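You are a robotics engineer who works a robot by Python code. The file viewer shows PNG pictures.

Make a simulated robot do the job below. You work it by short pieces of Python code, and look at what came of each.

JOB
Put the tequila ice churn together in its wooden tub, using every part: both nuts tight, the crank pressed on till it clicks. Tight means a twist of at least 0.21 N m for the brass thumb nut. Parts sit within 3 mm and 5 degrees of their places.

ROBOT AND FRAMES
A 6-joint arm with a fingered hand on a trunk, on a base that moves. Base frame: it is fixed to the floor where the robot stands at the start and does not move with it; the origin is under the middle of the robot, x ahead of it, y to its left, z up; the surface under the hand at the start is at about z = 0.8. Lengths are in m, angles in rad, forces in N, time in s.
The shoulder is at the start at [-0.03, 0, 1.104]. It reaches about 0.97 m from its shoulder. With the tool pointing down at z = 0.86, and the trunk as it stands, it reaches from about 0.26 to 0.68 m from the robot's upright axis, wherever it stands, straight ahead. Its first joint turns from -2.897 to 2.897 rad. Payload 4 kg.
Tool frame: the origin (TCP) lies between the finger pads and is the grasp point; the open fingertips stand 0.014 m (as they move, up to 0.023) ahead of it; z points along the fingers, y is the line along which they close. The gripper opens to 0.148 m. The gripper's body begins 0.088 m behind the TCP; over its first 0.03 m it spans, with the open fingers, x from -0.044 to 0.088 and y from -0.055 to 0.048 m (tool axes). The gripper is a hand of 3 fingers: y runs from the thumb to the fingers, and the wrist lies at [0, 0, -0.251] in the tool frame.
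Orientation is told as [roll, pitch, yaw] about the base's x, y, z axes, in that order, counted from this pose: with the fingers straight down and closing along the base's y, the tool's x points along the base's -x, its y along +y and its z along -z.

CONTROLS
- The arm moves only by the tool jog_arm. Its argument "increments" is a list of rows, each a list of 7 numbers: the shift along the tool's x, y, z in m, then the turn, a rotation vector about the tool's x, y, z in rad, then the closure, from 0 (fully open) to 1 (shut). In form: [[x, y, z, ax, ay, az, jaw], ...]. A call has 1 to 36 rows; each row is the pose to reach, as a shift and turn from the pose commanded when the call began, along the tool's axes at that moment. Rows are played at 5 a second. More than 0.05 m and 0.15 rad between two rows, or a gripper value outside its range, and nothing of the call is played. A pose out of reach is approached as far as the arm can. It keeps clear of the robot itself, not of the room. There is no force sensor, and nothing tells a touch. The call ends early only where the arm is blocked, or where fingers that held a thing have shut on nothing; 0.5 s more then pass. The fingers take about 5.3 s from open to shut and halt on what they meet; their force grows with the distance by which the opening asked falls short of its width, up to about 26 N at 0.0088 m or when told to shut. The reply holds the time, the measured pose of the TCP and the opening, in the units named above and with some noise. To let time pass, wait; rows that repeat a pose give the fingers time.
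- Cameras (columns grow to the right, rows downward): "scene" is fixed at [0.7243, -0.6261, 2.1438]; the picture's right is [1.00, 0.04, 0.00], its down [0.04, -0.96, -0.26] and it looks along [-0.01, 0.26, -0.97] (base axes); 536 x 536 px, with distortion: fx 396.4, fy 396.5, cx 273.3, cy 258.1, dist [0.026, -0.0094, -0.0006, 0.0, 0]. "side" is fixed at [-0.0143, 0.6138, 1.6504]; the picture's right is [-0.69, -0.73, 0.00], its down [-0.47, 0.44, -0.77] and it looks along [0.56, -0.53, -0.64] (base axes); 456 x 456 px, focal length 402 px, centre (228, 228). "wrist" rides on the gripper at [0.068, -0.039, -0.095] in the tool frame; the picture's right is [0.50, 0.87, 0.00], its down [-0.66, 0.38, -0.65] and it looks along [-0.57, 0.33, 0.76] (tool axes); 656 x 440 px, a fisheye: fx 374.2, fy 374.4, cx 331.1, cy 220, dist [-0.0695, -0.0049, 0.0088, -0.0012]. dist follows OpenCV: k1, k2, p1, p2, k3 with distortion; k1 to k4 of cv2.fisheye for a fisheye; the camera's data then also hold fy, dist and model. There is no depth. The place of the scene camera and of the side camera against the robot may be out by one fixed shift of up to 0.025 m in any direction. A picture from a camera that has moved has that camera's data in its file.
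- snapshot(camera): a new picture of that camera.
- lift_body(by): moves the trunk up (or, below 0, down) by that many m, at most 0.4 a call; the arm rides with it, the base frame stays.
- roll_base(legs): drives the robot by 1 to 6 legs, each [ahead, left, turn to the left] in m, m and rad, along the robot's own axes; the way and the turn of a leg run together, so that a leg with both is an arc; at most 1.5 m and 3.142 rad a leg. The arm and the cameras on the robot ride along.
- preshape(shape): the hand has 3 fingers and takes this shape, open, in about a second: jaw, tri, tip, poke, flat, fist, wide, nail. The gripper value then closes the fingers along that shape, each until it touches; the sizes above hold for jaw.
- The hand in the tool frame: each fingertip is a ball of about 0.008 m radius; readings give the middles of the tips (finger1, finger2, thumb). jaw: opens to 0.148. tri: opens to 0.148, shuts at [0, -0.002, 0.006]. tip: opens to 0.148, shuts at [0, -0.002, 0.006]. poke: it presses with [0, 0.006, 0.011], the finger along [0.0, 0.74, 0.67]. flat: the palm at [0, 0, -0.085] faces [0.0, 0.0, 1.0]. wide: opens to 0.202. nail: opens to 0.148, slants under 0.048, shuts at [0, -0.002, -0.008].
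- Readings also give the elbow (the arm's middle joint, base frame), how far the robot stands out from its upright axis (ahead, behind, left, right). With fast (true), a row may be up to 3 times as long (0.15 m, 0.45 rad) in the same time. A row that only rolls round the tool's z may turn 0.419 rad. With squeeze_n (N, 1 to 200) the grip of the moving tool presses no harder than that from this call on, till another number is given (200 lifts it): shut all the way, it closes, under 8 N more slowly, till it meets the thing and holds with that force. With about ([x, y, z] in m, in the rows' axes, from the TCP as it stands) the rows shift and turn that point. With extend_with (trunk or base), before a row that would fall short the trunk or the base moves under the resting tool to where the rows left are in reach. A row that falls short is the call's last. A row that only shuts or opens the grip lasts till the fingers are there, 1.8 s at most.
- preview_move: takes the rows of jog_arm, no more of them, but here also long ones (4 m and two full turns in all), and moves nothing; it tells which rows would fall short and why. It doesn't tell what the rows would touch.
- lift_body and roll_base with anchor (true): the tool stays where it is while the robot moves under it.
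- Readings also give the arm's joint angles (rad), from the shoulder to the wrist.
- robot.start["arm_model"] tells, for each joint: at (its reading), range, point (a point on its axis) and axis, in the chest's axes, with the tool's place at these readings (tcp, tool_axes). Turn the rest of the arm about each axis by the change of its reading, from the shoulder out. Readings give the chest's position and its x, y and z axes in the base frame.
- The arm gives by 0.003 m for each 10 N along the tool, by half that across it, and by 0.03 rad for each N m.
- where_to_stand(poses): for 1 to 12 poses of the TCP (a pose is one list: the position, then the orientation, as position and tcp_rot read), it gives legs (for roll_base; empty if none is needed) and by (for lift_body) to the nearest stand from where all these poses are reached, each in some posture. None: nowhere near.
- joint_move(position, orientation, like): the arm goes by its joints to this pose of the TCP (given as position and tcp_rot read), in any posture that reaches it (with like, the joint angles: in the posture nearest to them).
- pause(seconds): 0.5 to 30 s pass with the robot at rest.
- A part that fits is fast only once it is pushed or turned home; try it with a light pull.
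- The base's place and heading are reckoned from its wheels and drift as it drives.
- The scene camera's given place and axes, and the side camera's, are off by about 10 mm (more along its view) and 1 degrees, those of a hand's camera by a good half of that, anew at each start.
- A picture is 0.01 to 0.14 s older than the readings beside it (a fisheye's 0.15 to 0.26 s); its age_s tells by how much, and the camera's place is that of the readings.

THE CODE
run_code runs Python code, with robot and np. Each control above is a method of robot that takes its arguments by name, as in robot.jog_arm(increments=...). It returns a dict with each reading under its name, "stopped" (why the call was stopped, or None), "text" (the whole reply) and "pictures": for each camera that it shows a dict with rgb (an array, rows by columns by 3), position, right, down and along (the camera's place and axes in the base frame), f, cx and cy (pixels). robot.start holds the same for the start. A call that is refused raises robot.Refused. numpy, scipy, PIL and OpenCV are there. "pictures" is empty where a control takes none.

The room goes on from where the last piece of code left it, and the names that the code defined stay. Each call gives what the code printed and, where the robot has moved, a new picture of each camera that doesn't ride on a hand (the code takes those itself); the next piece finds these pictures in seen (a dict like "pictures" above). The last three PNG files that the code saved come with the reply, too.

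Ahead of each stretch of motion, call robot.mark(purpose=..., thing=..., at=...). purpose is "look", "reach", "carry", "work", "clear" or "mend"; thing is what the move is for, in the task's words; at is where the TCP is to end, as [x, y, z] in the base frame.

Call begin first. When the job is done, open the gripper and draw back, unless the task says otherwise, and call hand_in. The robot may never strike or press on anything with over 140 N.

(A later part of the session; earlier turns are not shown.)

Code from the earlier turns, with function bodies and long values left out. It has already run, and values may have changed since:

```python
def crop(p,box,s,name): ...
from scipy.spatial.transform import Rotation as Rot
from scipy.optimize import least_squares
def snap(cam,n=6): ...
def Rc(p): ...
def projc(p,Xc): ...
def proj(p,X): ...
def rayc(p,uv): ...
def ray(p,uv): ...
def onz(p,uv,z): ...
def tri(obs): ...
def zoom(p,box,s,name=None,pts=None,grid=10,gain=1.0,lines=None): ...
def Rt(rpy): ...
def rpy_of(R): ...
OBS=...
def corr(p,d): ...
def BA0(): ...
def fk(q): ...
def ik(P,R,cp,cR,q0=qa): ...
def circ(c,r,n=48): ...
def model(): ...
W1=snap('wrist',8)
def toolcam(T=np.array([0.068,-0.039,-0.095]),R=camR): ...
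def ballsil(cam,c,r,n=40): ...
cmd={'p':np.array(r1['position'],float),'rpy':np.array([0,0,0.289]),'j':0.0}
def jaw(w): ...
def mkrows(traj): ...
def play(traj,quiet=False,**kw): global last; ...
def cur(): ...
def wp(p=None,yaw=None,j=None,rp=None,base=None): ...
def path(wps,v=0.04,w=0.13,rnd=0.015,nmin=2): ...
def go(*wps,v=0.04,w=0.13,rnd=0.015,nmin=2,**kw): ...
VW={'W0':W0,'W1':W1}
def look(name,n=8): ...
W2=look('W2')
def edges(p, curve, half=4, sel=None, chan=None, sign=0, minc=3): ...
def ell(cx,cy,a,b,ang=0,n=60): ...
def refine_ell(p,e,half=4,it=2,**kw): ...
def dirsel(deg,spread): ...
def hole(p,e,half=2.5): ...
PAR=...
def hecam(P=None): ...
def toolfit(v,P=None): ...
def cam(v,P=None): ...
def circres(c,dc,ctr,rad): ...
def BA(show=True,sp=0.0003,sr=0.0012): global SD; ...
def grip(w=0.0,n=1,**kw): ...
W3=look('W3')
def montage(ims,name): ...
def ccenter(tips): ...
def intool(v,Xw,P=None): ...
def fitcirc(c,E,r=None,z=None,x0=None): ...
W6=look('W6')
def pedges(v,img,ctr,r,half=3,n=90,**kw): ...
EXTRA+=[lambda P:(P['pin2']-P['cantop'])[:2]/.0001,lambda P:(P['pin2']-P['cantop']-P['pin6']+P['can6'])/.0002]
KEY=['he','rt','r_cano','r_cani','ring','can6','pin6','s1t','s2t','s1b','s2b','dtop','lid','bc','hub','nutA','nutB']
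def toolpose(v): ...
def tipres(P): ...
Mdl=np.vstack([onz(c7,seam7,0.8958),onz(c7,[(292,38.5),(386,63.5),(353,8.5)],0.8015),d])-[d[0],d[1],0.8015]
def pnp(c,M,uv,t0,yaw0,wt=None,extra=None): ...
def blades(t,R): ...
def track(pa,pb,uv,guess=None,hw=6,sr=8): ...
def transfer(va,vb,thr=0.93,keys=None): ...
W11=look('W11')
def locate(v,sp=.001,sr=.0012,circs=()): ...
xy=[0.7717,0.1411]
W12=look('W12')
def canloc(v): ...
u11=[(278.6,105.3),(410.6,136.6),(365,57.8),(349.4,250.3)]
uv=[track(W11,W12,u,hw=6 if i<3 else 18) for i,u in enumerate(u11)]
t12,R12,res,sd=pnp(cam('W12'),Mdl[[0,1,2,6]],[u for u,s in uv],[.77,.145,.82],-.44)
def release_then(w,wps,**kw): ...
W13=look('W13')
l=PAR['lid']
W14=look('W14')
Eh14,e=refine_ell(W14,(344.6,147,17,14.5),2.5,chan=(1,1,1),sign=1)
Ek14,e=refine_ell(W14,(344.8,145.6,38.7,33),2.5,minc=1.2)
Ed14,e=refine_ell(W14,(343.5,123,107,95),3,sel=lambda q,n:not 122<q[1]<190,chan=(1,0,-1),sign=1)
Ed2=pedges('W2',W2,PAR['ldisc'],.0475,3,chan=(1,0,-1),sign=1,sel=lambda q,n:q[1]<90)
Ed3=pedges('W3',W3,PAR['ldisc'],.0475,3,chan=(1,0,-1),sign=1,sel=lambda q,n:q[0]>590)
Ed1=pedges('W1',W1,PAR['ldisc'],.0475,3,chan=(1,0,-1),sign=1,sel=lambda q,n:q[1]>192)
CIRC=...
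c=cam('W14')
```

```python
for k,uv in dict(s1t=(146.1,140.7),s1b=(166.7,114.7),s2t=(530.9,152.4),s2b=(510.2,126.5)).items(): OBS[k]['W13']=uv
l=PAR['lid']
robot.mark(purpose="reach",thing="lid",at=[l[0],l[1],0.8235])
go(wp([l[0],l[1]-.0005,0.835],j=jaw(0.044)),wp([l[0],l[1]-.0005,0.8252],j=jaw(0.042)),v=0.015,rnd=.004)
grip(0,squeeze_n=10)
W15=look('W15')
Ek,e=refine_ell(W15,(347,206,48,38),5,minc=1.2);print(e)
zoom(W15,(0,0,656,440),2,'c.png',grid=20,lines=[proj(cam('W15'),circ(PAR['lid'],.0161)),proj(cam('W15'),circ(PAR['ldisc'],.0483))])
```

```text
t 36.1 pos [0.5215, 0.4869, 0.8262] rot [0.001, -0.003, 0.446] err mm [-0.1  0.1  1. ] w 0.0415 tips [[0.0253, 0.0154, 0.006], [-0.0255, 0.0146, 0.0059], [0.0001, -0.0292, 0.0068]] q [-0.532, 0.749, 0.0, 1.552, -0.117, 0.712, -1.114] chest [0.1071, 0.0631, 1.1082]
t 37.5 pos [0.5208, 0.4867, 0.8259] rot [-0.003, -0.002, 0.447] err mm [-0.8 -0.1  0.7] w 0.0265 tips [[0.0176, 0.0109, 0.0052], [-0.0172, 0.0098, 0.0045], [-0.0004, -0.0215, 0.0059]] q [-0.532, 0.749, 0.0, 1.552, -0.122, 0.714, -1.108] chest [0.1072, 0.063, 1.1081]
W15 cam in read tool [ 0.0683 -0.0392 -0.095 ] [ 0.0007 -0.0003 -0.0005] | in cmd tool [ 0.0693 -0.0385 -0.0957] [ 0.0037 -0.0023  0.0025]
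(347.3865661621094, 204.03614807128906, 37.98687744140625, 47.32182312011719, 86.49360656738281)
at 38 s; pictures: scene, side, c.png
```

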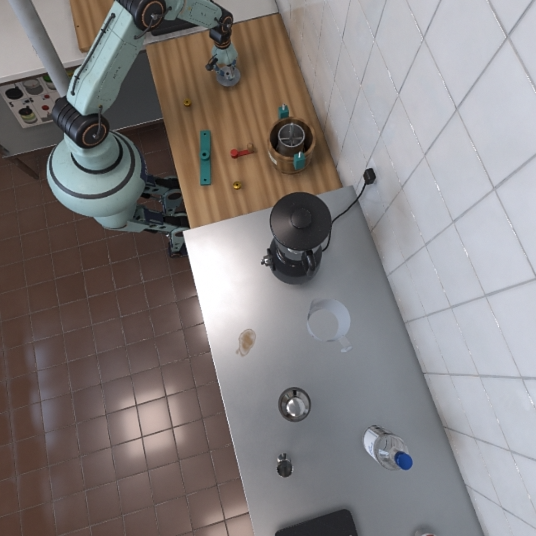

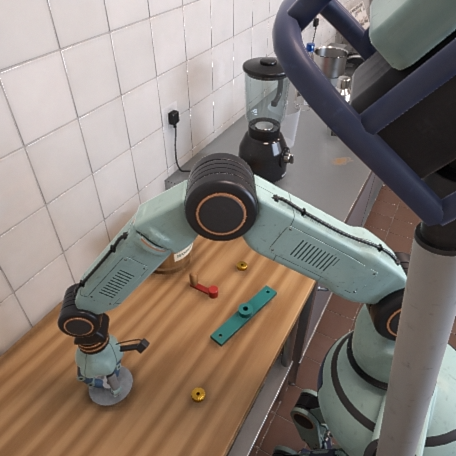

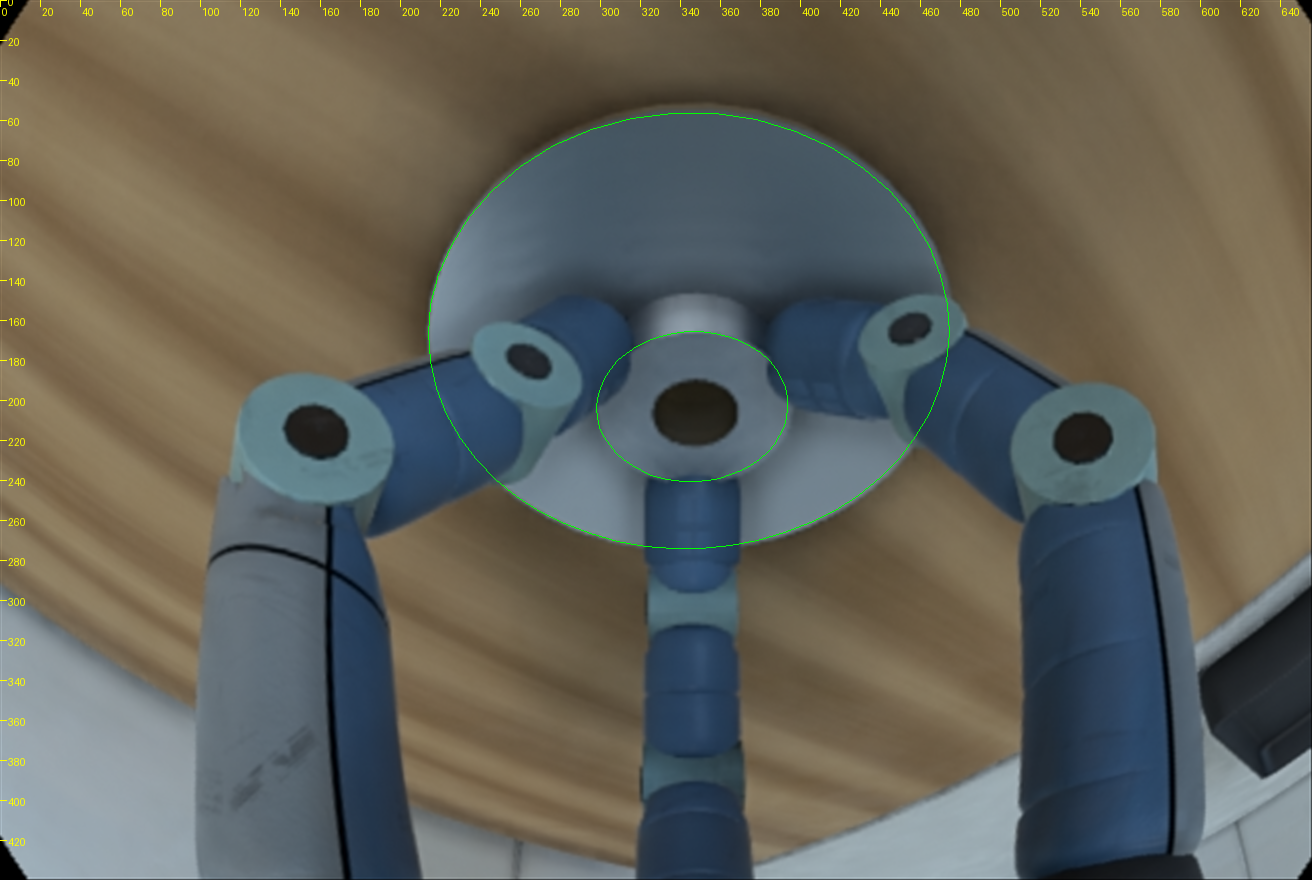

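```python
robot.mark(purpose="carry",thing="lid",at=[0.7714,0.1424,0.96])
p0=cmd['p'].copy()
play([wp(p0+[0,0,z]) for z in (0.004,0.011,0.019,0.027,0.032)])
W16=look('W16')
h=hecam()
def fit3d(c,items,x0):
    # items: (edge pts, radius, offset along axis); pose: centre xyz + two tilts, in the frame of c
    dcs=[rayc(c,E) for E,_,_ in items]
    def f(x):
        R=Rot.from_rotvec([x[3],x[4],0]).as_matrix(); q=dict(c); q['position']=R.T@(c['position']-x[:3]); q['right'],q['down'],q['along']=(R.T@Rc(c)).T
        return np.concatenate([circres(q,dc,np.array([0,0,o]),r) for dc,(_,r,o) in zip(dcs,items)])
    s=least_squares(f,np.r_[x0,0,0],x_scale=.001,loss='soft_l1',f_scale=.4); return s.x,s.fun.std().round(2)
def lidintool(p,x0=(0,0,0.0055)):
    x0=np.array(x0)
    Eh=edges(p,proj(h,circ(x0,.0071,60))[:-1],5,chan=(1,1,1),sign=1)
    Ed=edges(p,proj(h,circ(x0+[0,0,.0117],.0483,120))[:-1],5,sel=lambda q,n:(q[1]>248 and abs(q[0]-346)>32) or (130<q[1]<180 and q[0]<300) or (120<q[1]<140))
    return fit3d(h,[(Eh,.0071,0),(Ed,.0483,.0117)],x0),np.vstack([Eh,Ed])
print(lidintool(W15)[0]); f,E=lidintool(W16);print(f)
D16=snap('side',3)
montage([zoom(W16,(200,40,490,300),3.5,grid=20,pts=E),zoom(D16,(70,340,135,410),8)],'c.png')
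```

```text
t 39.0 pos [0.5193, 0.4857, 0.8552] rot [0.0, -0.001, 0.448] err mm [-2.3 -1.1 -2. ] w 0.0265 tips [[0.0176, 0.0109, 0.0052], [-0.0172, 0.0098, 0.0045], [-0.0004, -0.0215, 0.0059]] q [-0.536, 0.693, 0.0, 1.56, -0.112, 0.761, -1.115] chest [0.1075, 0.0635, 1.1082]
W16 cam in read tool [ 0.0666 -0.0377 -0.0934] [0.0006 0.0013 0.0015] | in cmd tool [ 0.0693 -0.0376 -0.0913] [0.0006 0.0003 0.0035]
(array([-0.0002,  0.0001,  0.0043, -0.0017,  0.006 ]), np.float64(0.3))
(array([-0.0002,  0.    ,  0.0043, -0.0101,  0.0029]), np.float64(0.32))
at 39 s; pictures: scene, side, c.png
```

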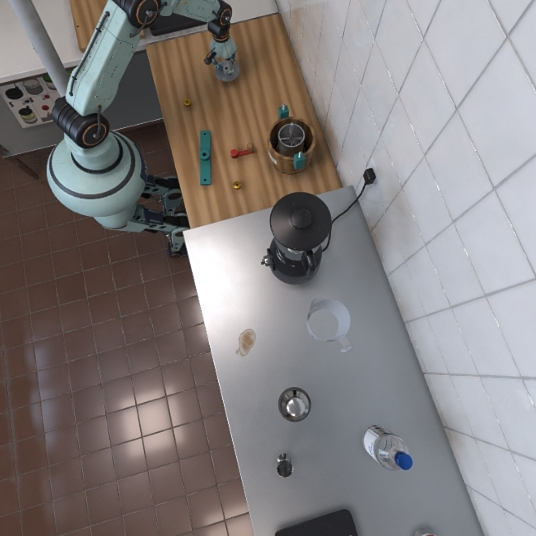

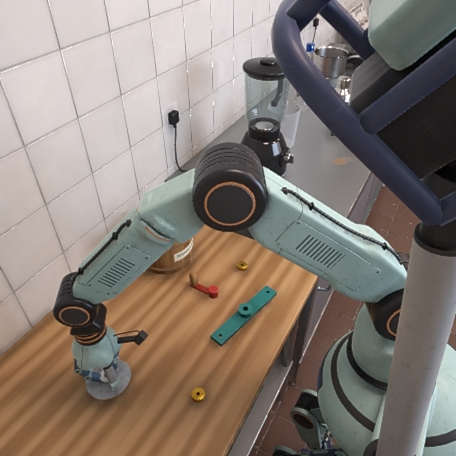

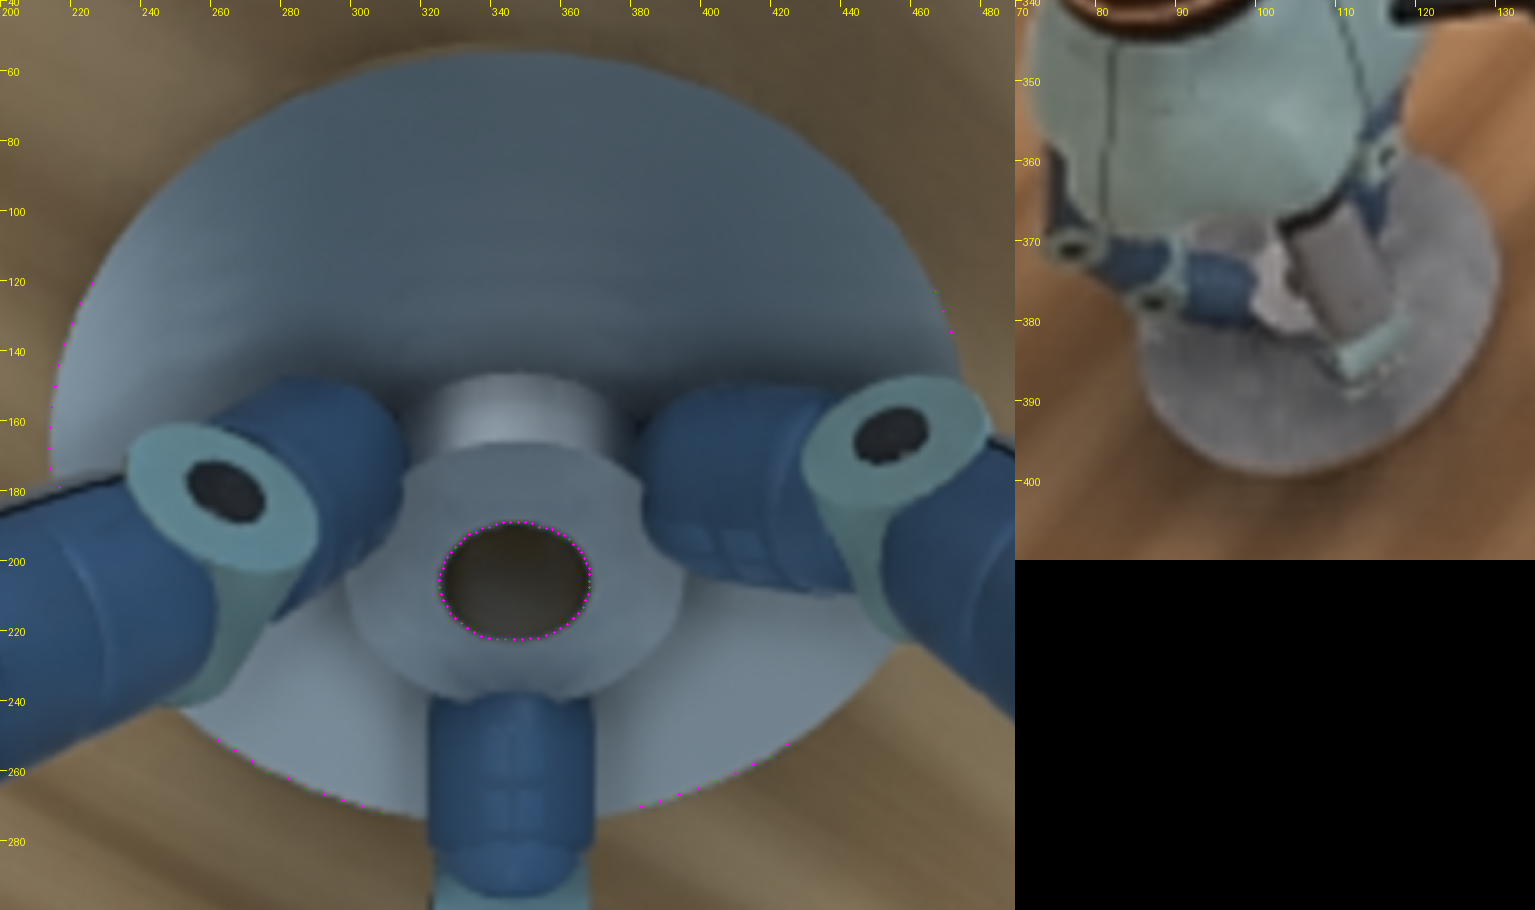

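```python
sh=onz(cam('W13'),[(346,161.3)],1.002)[0];print(sh)
robot.mark(purpose="carry",thing="lid",at=[sh[0],sh[1],0.96])
go(wp([0.54,0.465,0.93]),wp([0.66,0.305,1.052],0.05),wp([sh[0]+.0006,sh[1]-.0005,1.052],-0.2),wp([sh[0]+.0006,sh[1]-.0005,1.035],-0.2),v=0.034,rnd=0.012)
W17=look('W17');S17=snap('scene',3);D17=snap('side',3)
f,E=lidintool(W17);print(f)
transfer('W13','W17',0.93);locate('W17')
t,R=toolfit('W17'); lc=t+R@f[0][:3]; print('lid',lc,'shaft',sh)
zoom(W17,(0,0,656,440),2,'c.png',grid=20,pts=proj(cam('W17'),np.array([PAR[k] for k in OBS])))
L=[circ(lc-[0,0,.0117],.0483),np.array([sh,[*PAR['can6'][:2],0.92]])]
montage([zoom(S17,(265,90,320,162),12,lines=[proj(cam('S'),b) for b in L]),zoom(D17,(130,165,190,240),12,lines=[proj(cam('D'),b) for b in L])],'a.png')
```

```text
[0.7724 0.1432 1.002 ]
t 42.9 pos [0.7728, 0.1433, 1.0356] rot [0.0, 0.006, -0.197] err mm [-0.2  0.6  0.6] w 0.0261 tips [[0.0176, 0.0109, 0.0052], [-0.0176, 0.0103, 0.0063], [-0.0004, -0.0215, 0.0059]] q [0.19, 0.67, 0.0, 0.997, 0.031, 1.332, -1.279] chest [0.1074, 0.0634, 1.1082]
W17 cam in read tool [ 0.0674 -0.039  -0.0924] [0.0009 0.0001 0.0003] | in cmd tool [ 0.0671 -0.0387 -0.0934] [ 0.0009  0.0061 -0.0027]
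(array([-0.0002, -0.0002,  0.0042, -0.013 ,  0.0127]), np.float64(0.54))
W17 ['s1t', 's1b', 's2b', 'p2ni', 'p2no', 'p2bno', 'p1no', 'p1bno']
loc W17 [-0.0003 -0.0008 -0.0002  0.0002  0.0001 -0.0018] 0.33 tool-cmd [-0.1 -0.1 -0.8]
lid [0.7731 0.1423 1.0299] shaft [0.7724 0.1432 1.002 ]
at 43 s; pictures: scene, side, c.png, a.png
```

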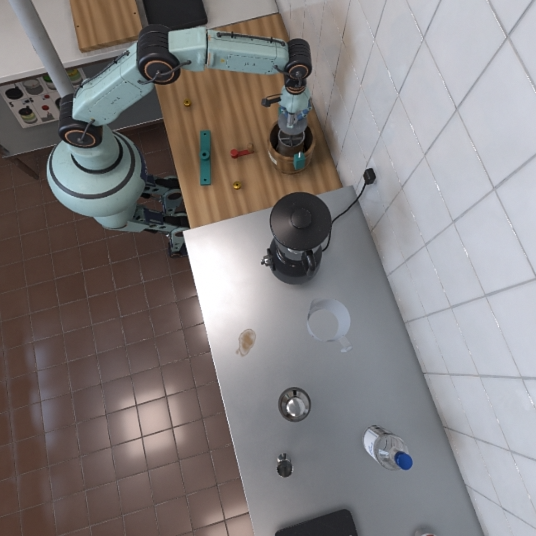

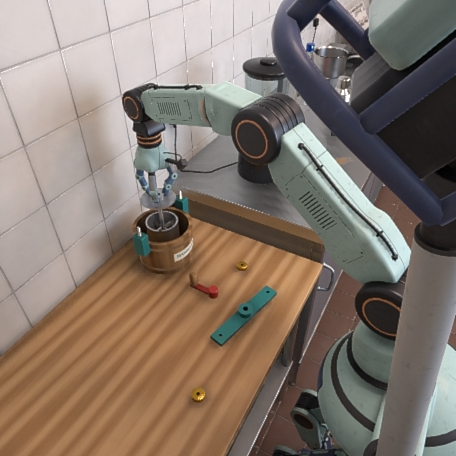

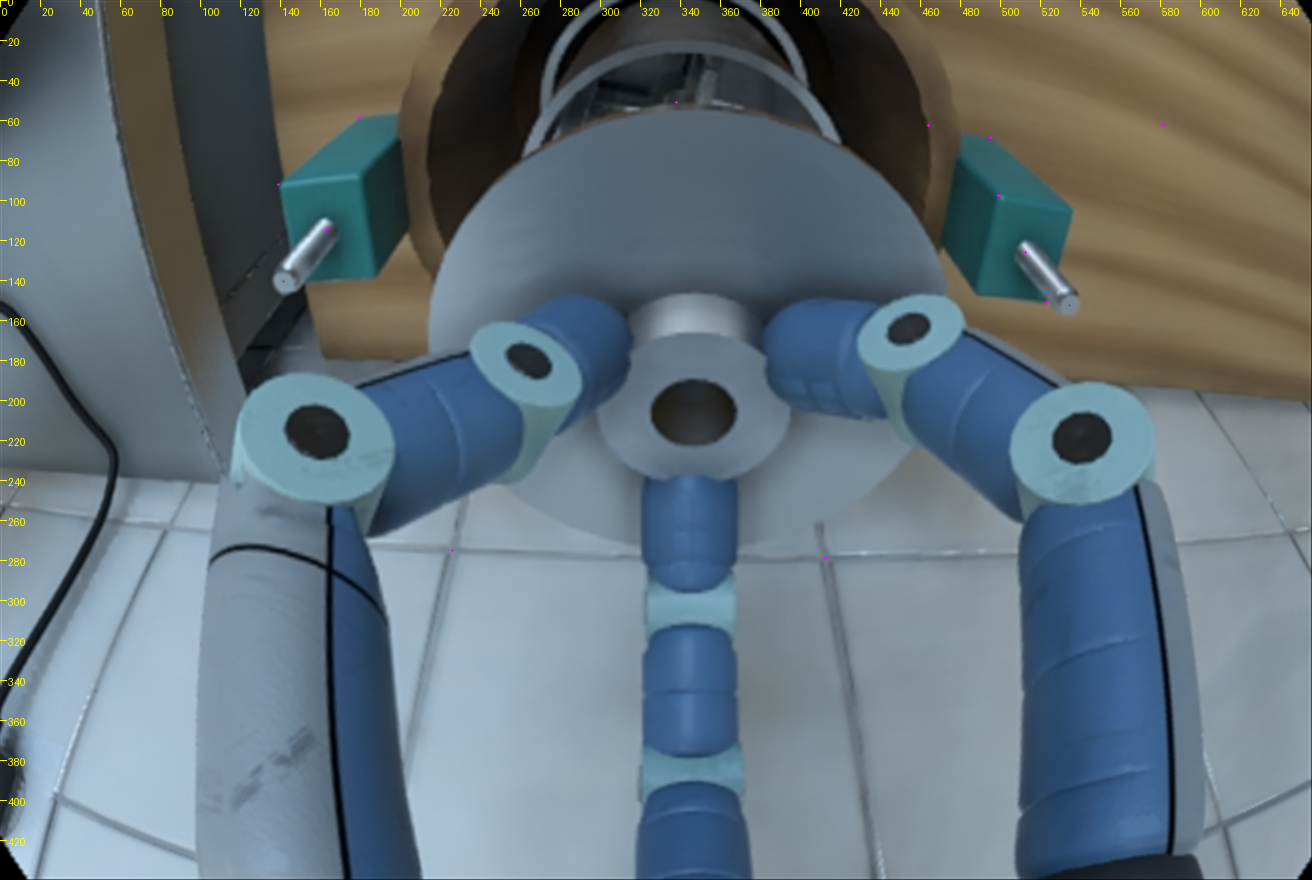

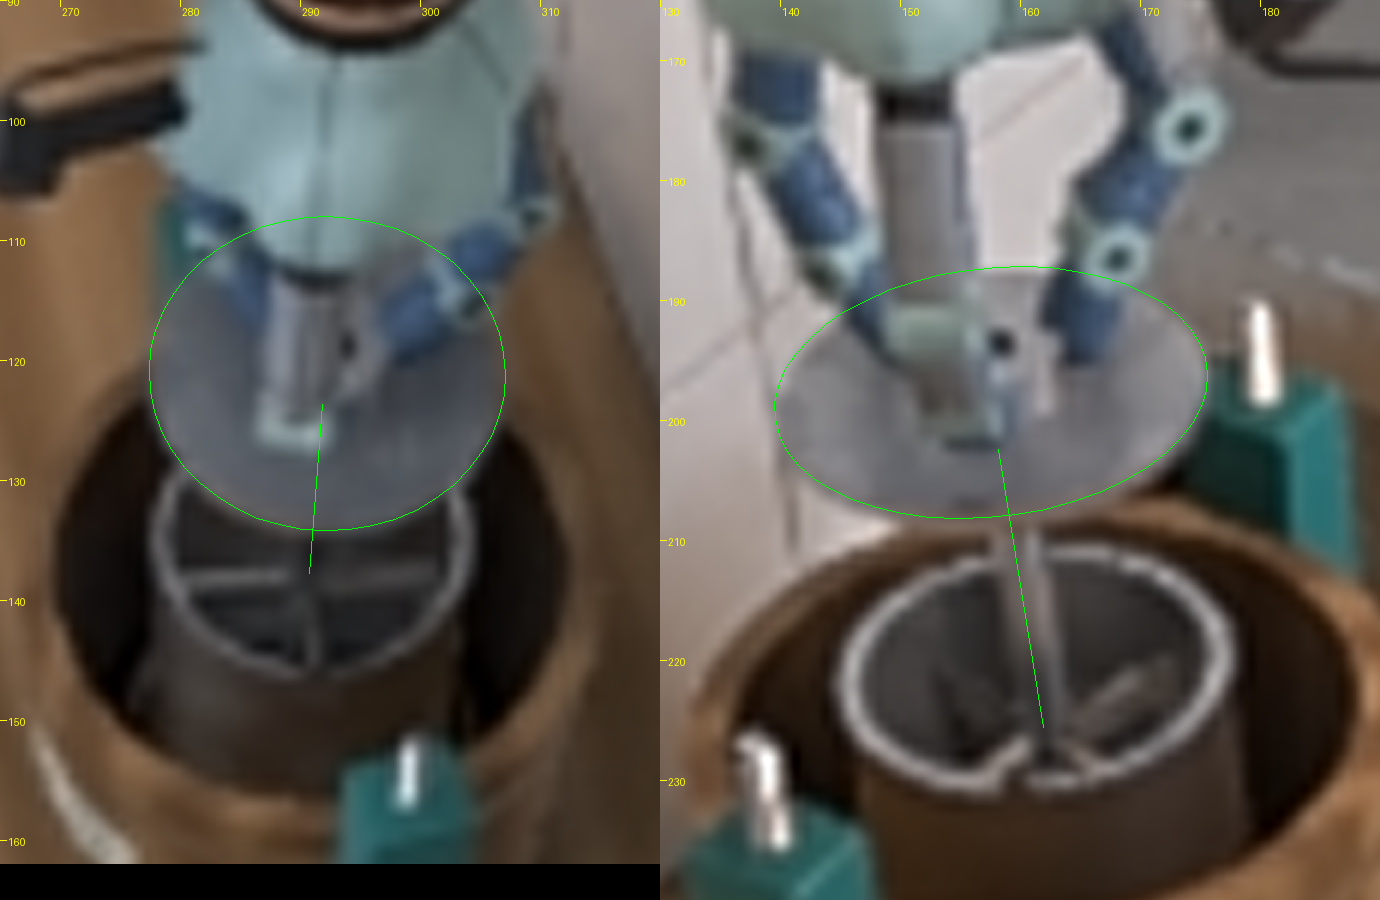

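```python
xy=[0.7722,0.1430]
play([wp([*xy,z],rp=[0,-0.004]) for z in (1.033,1.029,1.025,1.020,1.013,1.003,0.992,0.981,0.973,0.970)])
W18=look('W18')
transfer('W17','W18',0.88);locate('W18')
zoom(W18,(0,0,656,440),2,'c.png',grid=20,pts=proj(cam('W18'),np.array([PAR[k] for k in OBS]+[[*PAR['can6'][:2],1.003]])),lines=[proj(cam('W18'),circ(PAR['ring'],PAR['r_ring'][0]))])
```

```text
t 45.2 pos [0.7722, 0.1431, 0.9694] rot [0.003, -0.004, -0.197] err mm [ 0.   0.1 -0.6] w 0.0261 tips [[0.018, 0.0099, 0.0045], [-0.0171, 0.0101, 0.0054], [-0.0004, -0.0215, 0.0059]] q [0.185, 0.707, 0.0, 1.119, 0.03, 1.162, -1.279] chest [0.1075, 0.0634, 1.1082]
W18 cam in read tool [ 0.0681 -0.038  -0.0925] [0.0017 0.0002 0.0013] | in cmd tool [ 0.068  -0.0383 -0.0918] [-0.0013  0.0002 -0.0017]
W18 ['p2ni', 'p2no', 'p2bno', 'p1no', 'p1bno']
loc W18 [-0.0009  0.0002  0.0014  0.0001  0.0001  0.0001] 0.4 tool-cmd [-0.7  0.9 -0.3]
at 45 s; pictures: scene, side, c.png
```

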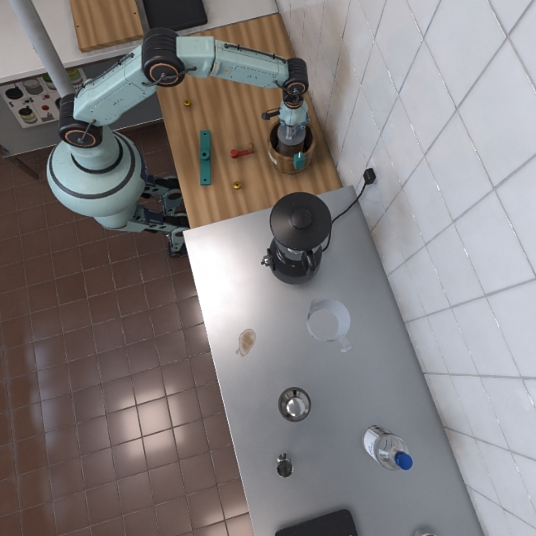

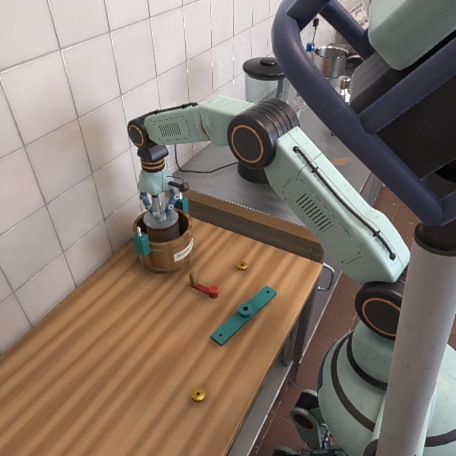

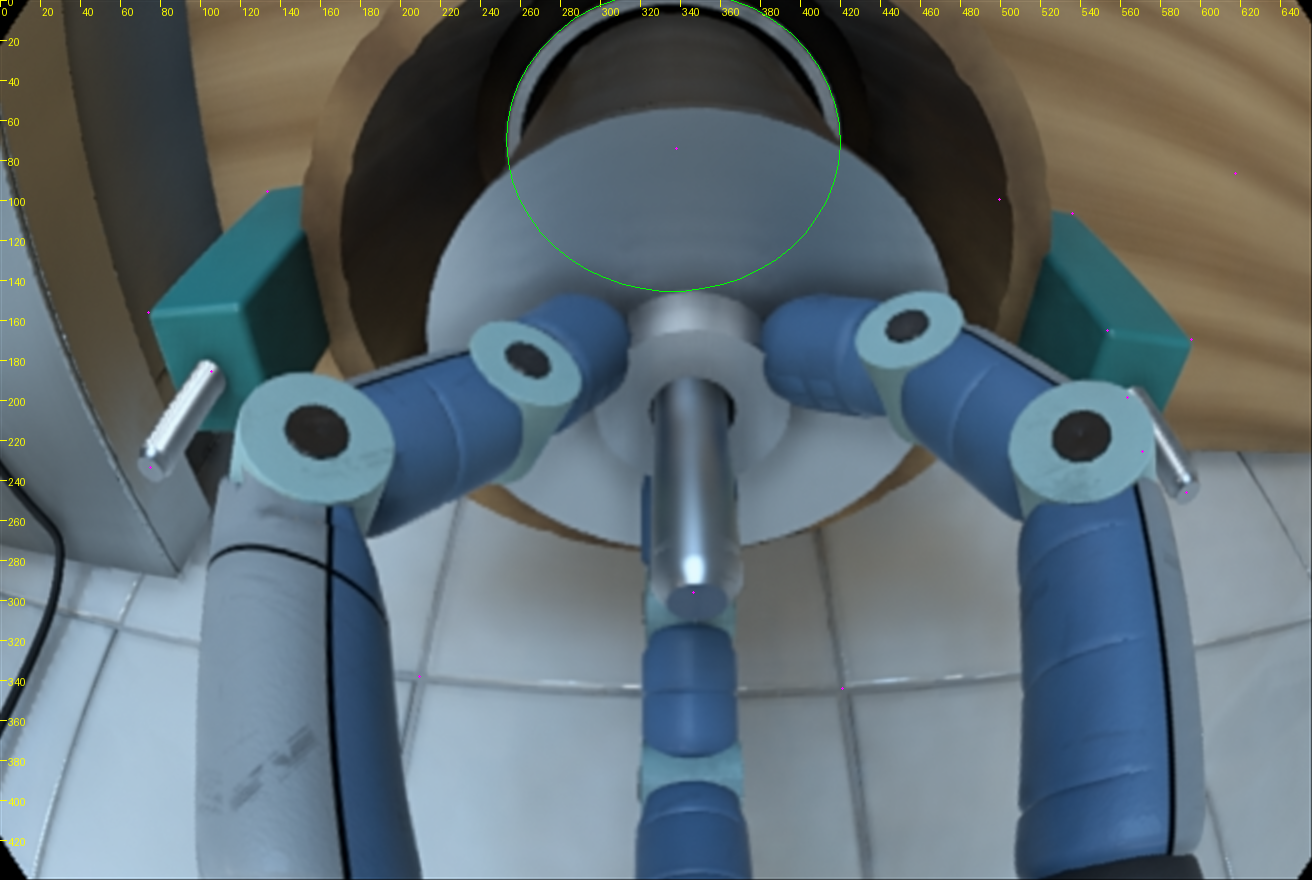

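```python
xy=[0.7719,0.1420]
play([wp([*xy,z]) for z in (0.968,0.964,0.960,0.9575,0.956)])
W19=look('W19');D19=snap('side',3);S19=snap('scene',3)
transfer('W18','W19',0.9);locate('W19')
t,R=toolfit('W19');print(t)
lc=t+R@[0,0,.0043]
L=[circ(lc-[0,0,.0117],.0483)]
montage([zoom(S19,(265,100,320,162),12),zoom(D19,(130,180,190,245),12)],'a.png')
zoom(W19,(0,0,656,440),2,'c.png',grid=20,pts=proj(cam('W19'),np.array([PAR[k] for k in OBS]+[[*PAR['can6'][:2],1.003]])),lines=[proj(cam('W19'),circ(PAR['can6']+[0,0,.004],.0483))])
```

```text
t 46.5 pos [0.7708, 0.1421, 0.9595] rot [-0.001, -0.005, -0.197] err mm [-1.1  0.1  3.5] w 0.0261 tips [[0.018, 0.0099, 0.0045], [-0.0176, 0.0102, 0.0065], [-0.0004, -0.0215, 0.0059]] q [0.187, 0.721, 0.0, 1.127, 0.028, 1.141, -1.279] chest [0.1059, 0.0647, 1.1081]
W19 cam in read tool [ 0.0682 -0.0379 -0.0923] [ 0.0009 -0.0013 -0.0005] | in cmd tool [ 0.0692 -0.0381 -0.0958] [ 0.0019 -0.0023 -0.0035]
W19 ['p2ni', 'p2no', 'p2bno', 'p1no', 'p1bno']
loc W19 [ 0.0007 -0.0005  0.0006  0.0001  0.     -0.0001] 0.56 tool-cmd [-0.1  0.3  2.9]
[0.7718 0.1423 0.9589]
at 46 s; pictures: scene, side, a.png, c.png
```

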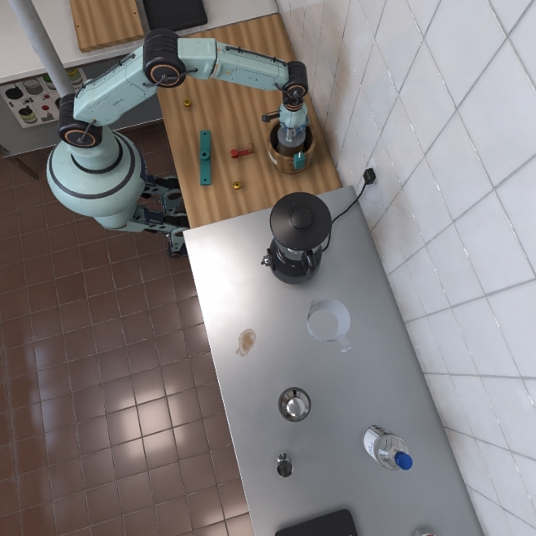

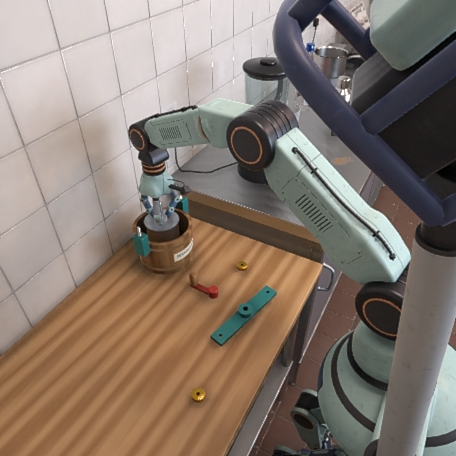

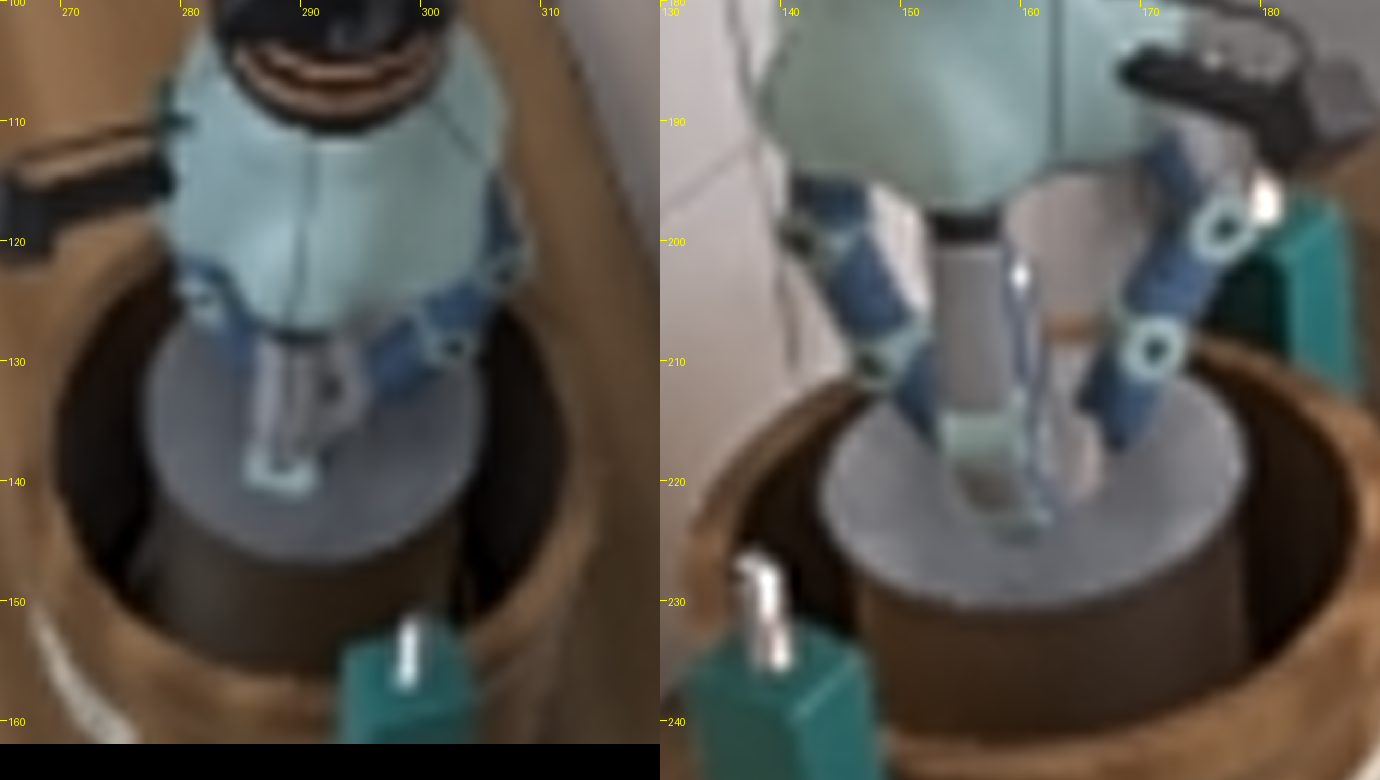

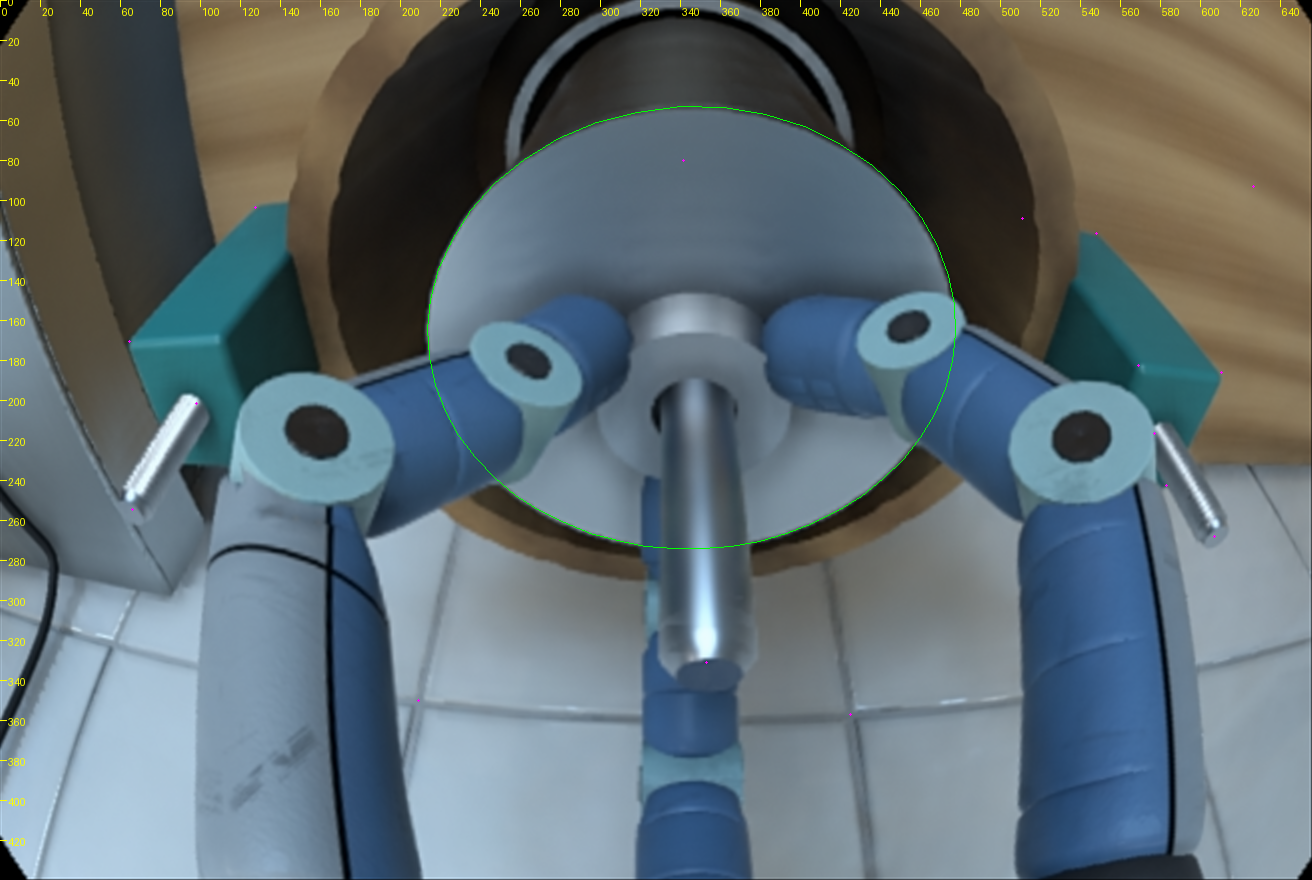

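```python
robot.mark(purpose="clear",thing="lid",at=[0.7719,0.142,1.035])
release_then(0.046,lambda:[wp([0.7719,0.142,1.035],rp=[0,0],j=jaw(0.046))],v=0.03)
W20=look('W20')
b=PAR['bc']; ab=np.arctan2(*(PAR['bh2']-PAR['bh1'])[1::-1]); yb=ab-np.radians(120)+0.03; print(b,ab,yb)
T=path([wp([0.70,0.138,1.035],-0.23),wp([b[0]+.02,b[1],0.925],yb,jaw(0.06)),wp([b[0],b[1],0.885],yb,jaw(0.06))],rnd=0.02)
pv=robot.preview_move(increments=mkrows(np.vstack([T,wp([b[0],b[1],0.826],yb)])))['text'];print(pv)
if pv.startswith('every'):
    robot.mark(purpose="reach",thing="bridge",at=[b[0],b[1],0.827])
    play(T)
    W21=look('W21')
    zoom(W21,(0,0,656,440),2,'c.png',grid=20,pts=proj(cam('W21'),np.array([PAR[k] for k in OBS])))
zoom(W20,(0,0,656,440),2,'b.png',grid=20,pts=proj(cam('W20'),np.array([PAR[k] for k in OBS]+[[*PAR['can6'][:2],1.003]])),lines=[proj(cam('W20'),circ(PAR['can6']+[0,0,.004],.0483))])
```

```text
t 48.6 pos [0.7704, 0.143, 1.0339] rot [0.001, -0.005, -0.2] err mm [-1.5  1.  -1.1] w 0.045 tips [[0.0273, 0.0148, 0.0064], [-0.0254, 0.0154, 0.0058], [0.0005, -0.0309, 0.0059]] q [0.19, 0.651, 0.0, 1.031, 0.03, 1.306, -1.279] chest [0.1055, 0.0652, 1.1085]
W20 cam in read tool [ 0.0699 -0.0415 -0.0951] [-0.0006  0.0016 -0.0002] | in cmd tool [ 0.072  -0.0409 -0.0936] [-0.0016 -0.0034 -0.0002]
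[0.4506 0.1288 0.8261] 1.634565792079049 -0.4298293103141462
every row is in reach
fingertips at the last pose, as now bent (base frame): [[0.431, 0.153, 0.819], [0.479, 0.131, 0.819], [0.437, 0.1, 0.819]]
t 51.3 pos [0.4505, 0.1284, 0.8832] rot [0.005, 0.0, -0.428] err mm [-0.1 -0.4 -1.8] w 0.0588 tips [[0.0321, 0.0194, 0.0058], [-0.0334, 0.0188, 0.0065], [0.0001, -0.0384, 0.0065]] q [0.117, 0.192, 0.0, 2.436, 0.054, 0.361, -1.019] chest [0.1056, 0.0652, 1.1085]
W21 cam in read tool [ 0.0697 -0.0386 -0.0937] [ 0.002  -0.002   0.0011] | in cmd tool [ 0.0695 -0.0396 -0.0917] [-0.003  -0.002  -0.0007]
at 51 s; pictures: scene, side, c.png, b.png
```

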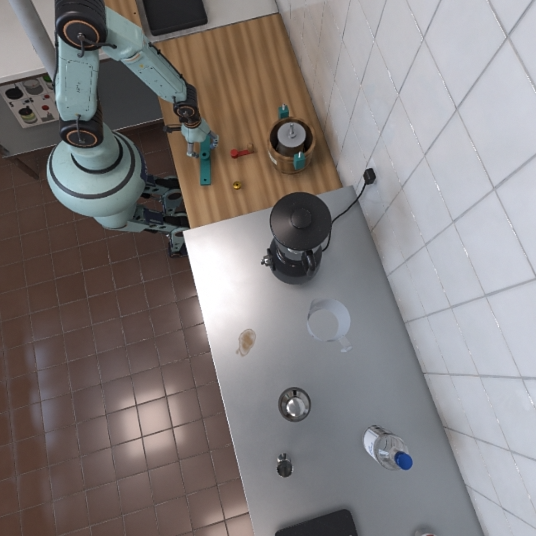

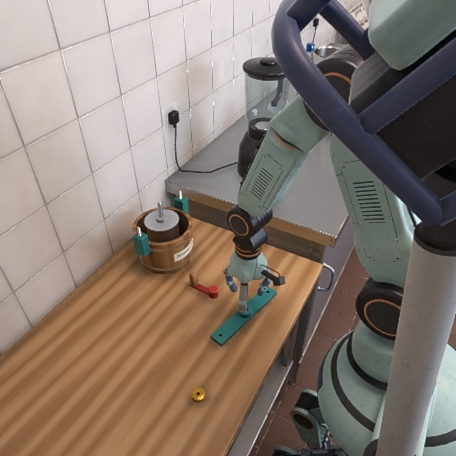

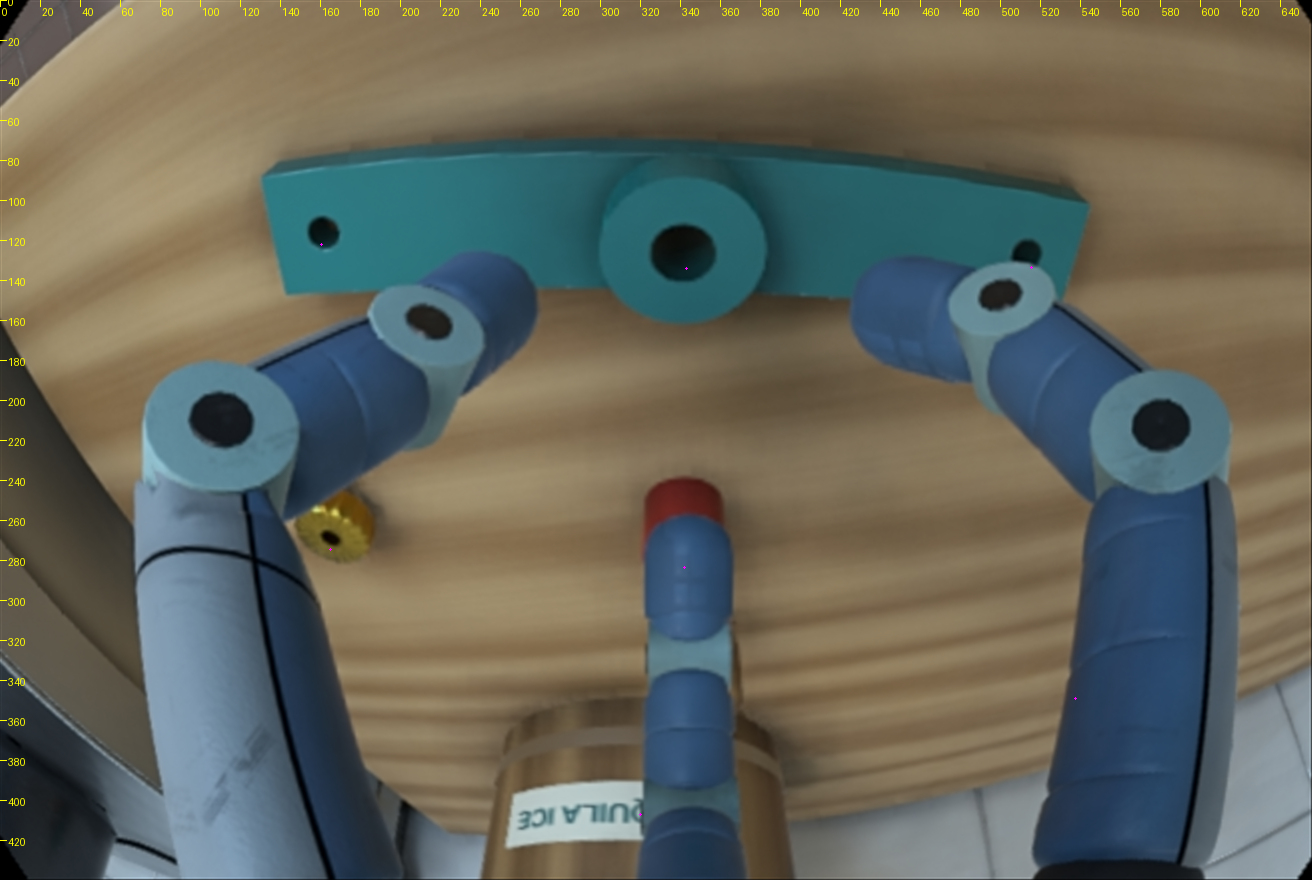

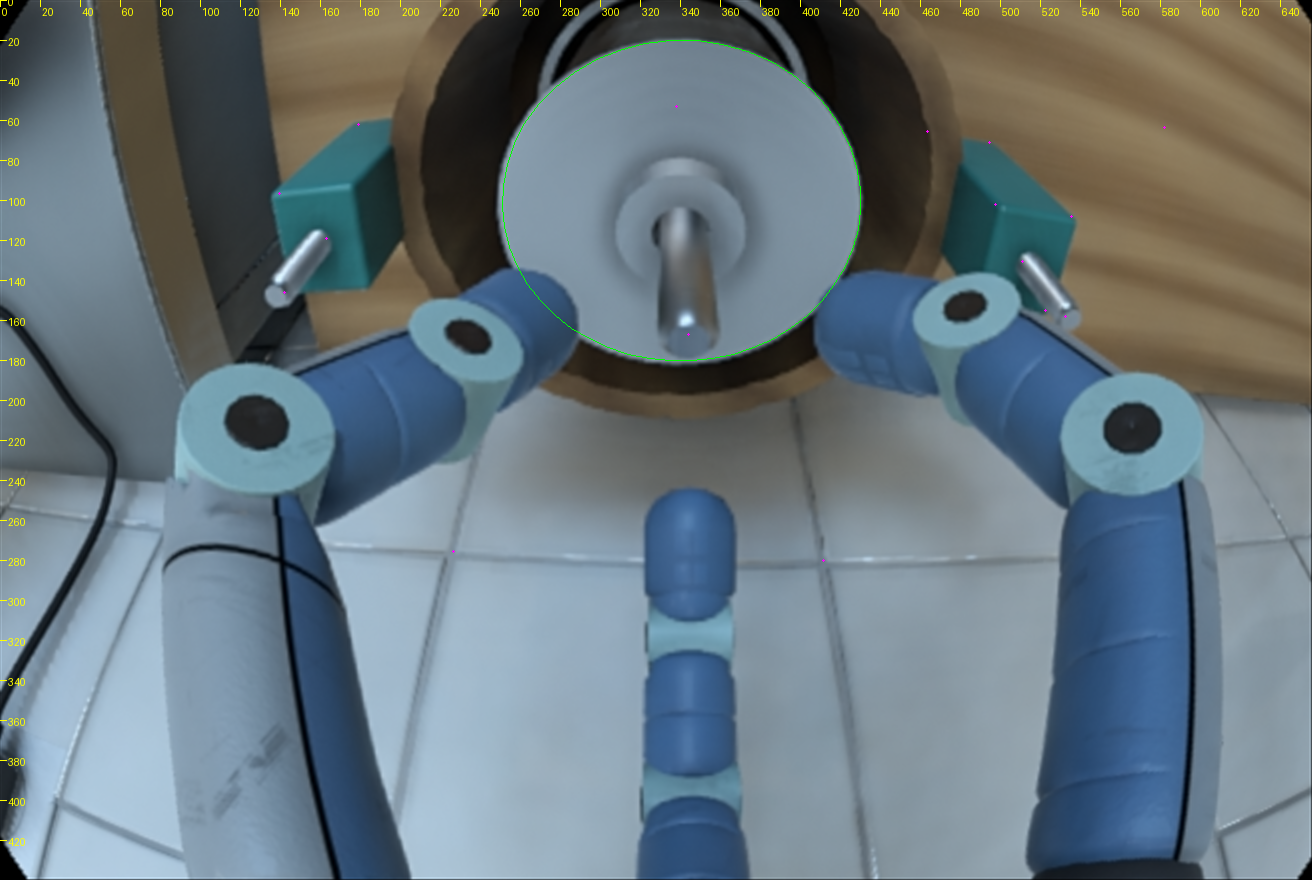

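```python
OBS['bh1']['W21']=hole(W21,(161.7,116.2,8,8.3)); 
E,e=refine_ell(W21,(513.4,127.7,7.6,8),2,sel=lambda q,n:q[1]<128.5,chan=(1,1,1),sign=1,it=1);print(e); Ebh2=E
Ebh1,e=refine_ell(W21,(161.7,116.2,8,8.3),2,chan=(1,1,1),sign=1)
OBS['nutA']['W21']=hole(W21,(165.2,269,5,4,30),1.6)
Ebc,e=refine_ell(W21,(341.6,126.5,16.3,14.3),2.5,chan=(1,1,1),sign=1);print(e)
Ebo,e=refine_ell(W21,(341.5,125,42,36.5),2.5,minc=1.5);print(e)
PAR.update(r_bh=np.array([.005]),r_bc=np.array([.0075]),r_bo=np.array([.019]))
CIRC+=[('W21','bh1','r_bh',Ebh1),('W21','bh2','r_bh',Ebh2),('W21','bc','r_bc',Ebc),('W21','bc','r_bo',Ebo)]
for v in ('W10','W17','W18','W19'):
    for o in OBS.values(): o.pop(v,None)
NSAVE={v:PAR.pop('n'+v) for v in ('W10','W11','W12','W17','W18','W19') if 'n'+v in PAR}
transfer('W13','W20',0.93)
S21=snap('scene',4);D21=snap('side',4)
BA(KEY+['bh1','bh2','r_bh','r_bc','r_bo','nW20','nW21','nW14','nW1','nW0','odo'],sp=.0007,sr=.001)
print(intool('W21',PAR['bc']),toolfit('W21')[0]-cmd['p'])
c=cam('W21')
zoom(W21,(120,55,560,175),3,'b.png',lines=[proj(c,circ([*PAR['bc'][:2],PAR['bh1'][2]],PAR['r_bo'][0]))],pts=np.vstack([Ebh1,Ebh2,Ebc,Ebo]))
sh=onz(cam('W20'),[(343.8,169.2)],1.0035)[0];print(sh)
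montage([zoom(S21,(275,110,308,150),12,pts=proj(cam('S'),sh)),zoom(D21,(142,195,180,235),12,pts=proj(cam('D'),sh)),zoom(W20,(324,148,364,188),10,pts=[(343.8,169.2)])],'a.png')
```

```text
hole [161.56 116.11   7.4    8.1  136.62]
(513.1826782226562, 127.07807159423828, 6.964725494384766, 7.613271713256836, 43.82564163208008)
hole [165.09 268.85   3.09   5.09 119.46]
(341.3663330078125, 126.38077545166016, 14.254146575927734, 16.352357864379883, 88.84466552734375)
(341.1222839355469, 124.88594055175781, 36.650596618652344, 41.87444305419922, 88.51620483398438)
W20 ['s1t', 's1b', 's2b', 'p2ni', 'p2no', 'p2bno', 'p1no', 'p1bno']
cost 137.7
D rms 0.26 {}
S rms 0.18 {}
W0 rms 0.31 {'dtop': [0.1, 1.3]}
W1 rms 0.22 {}
W13 rms 0.22 {}
W2 rms 0.12 {}
W20 rms 0.22 {}
W21 rms 0.13 {}
W3 rms 0.14 {}
W4 rms 0.19 {}
W5 rms 0.3 {}
W6 rms 0.25 {}
W7 rms 0.27 {}
W8 rms 0.15 {}
W9 rms 0.32 {}
circ W2 cantop 0.04 0.38
he [-0.0052 -0.0006  0.0027  0.0006 -0.0018 -0.0029] +- [0.2 0.5 0.8 1.1 1.1 0.9]
rt [0.0091] +- [0.3]
r_cano [0.0451] +- [0.1]
r_cani [0.0415] +- [0.1]
ring [0.7713 0.1413 0.8311] +- [0.5 0.4 1.2]
can6 [0.7714 0.1422 0.9389] +- [0.5 0.4 0.9]
pin6 [0.7714 0.1421 0.8309] +- [0.5 0.4 1.5]
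s1t [0.7991 0.0503 0.9845] +- [0.5 0.4 0.9]
s2t [0.7434 0.2326 0.9846] +- [0.5 0.4 0.9]
s1b [0.7989 0.0501 0.956 ] +- [0.5 0.4 0.9]
s2b [0.7435 0.2325 0.9561] +- [0.5 0.4 0.9]
dtop [0.5397 0.3253 0.9828] +- [0.7 0.7 1.3]
lid [0.5214 0.4878 0.8198] +- [0.5 0.6 1. ]
bc [0.4503 0.1285 0.8247] +- [0.6 0.5 1.2]
hub [0.5605 0.1411 0.8193] +- [0.7 0.5 1.4]
nutA [0.5761 0.0136 0.8127] +- [0.8 0.6 1.2]
nutB [0.3662 0.3632 0.8128] +- [0.6 0.7 1.2]
bh1 [0.4565 0.0334 0.8084] +- [0.6 0.5 1.2]
bh2 [0.4442 0.2236 0.8084] +- [0.6 0.5 1.2]
r_bh [0.0048] +- [0.1]
r_bc [0.0074] +- [0.1]
r_bo [0.019] +- [0.1]
nW20 [ 0.0009  0.0007 -0.0034  0.     -0.0003  0.0002] +- [0.3 0.3 0.3 0.9 1.  0.8]
nW21 [ 0.0014  0.0005  0.0027 -0.0001 -0.0004 -0.0001] +- [0.5 0.4 0.7 0.9 1.  0.9]
nW14 [ 0.0004 -0.      0.0008 -0.0002 -0.0001  0.    ] +- [0.4 0.4 0.5 1.  1.  1. ]
nW1 [-0.0015 -0.      0.0001  0.0005  0.0001  0.0003] +- [0.5 0.4 0.4 0.8 0.9 0.8]
nW0 [-0.0001  0.0001  0.0002  0.0002 -0.0001 -0.0001] +- [0.7 0.7 0.5 0.9 0.9 1. ]
odo [-0.0035  0.0028 -0.0112] +- [1.  1.3 1.7]
[ 0.0007 -0.0016  0.0607] [0.0009 0.0006 0.0004]
[0.7708 0.1423 1.0035]
at 51 s; pictures: b.png, a.png
```

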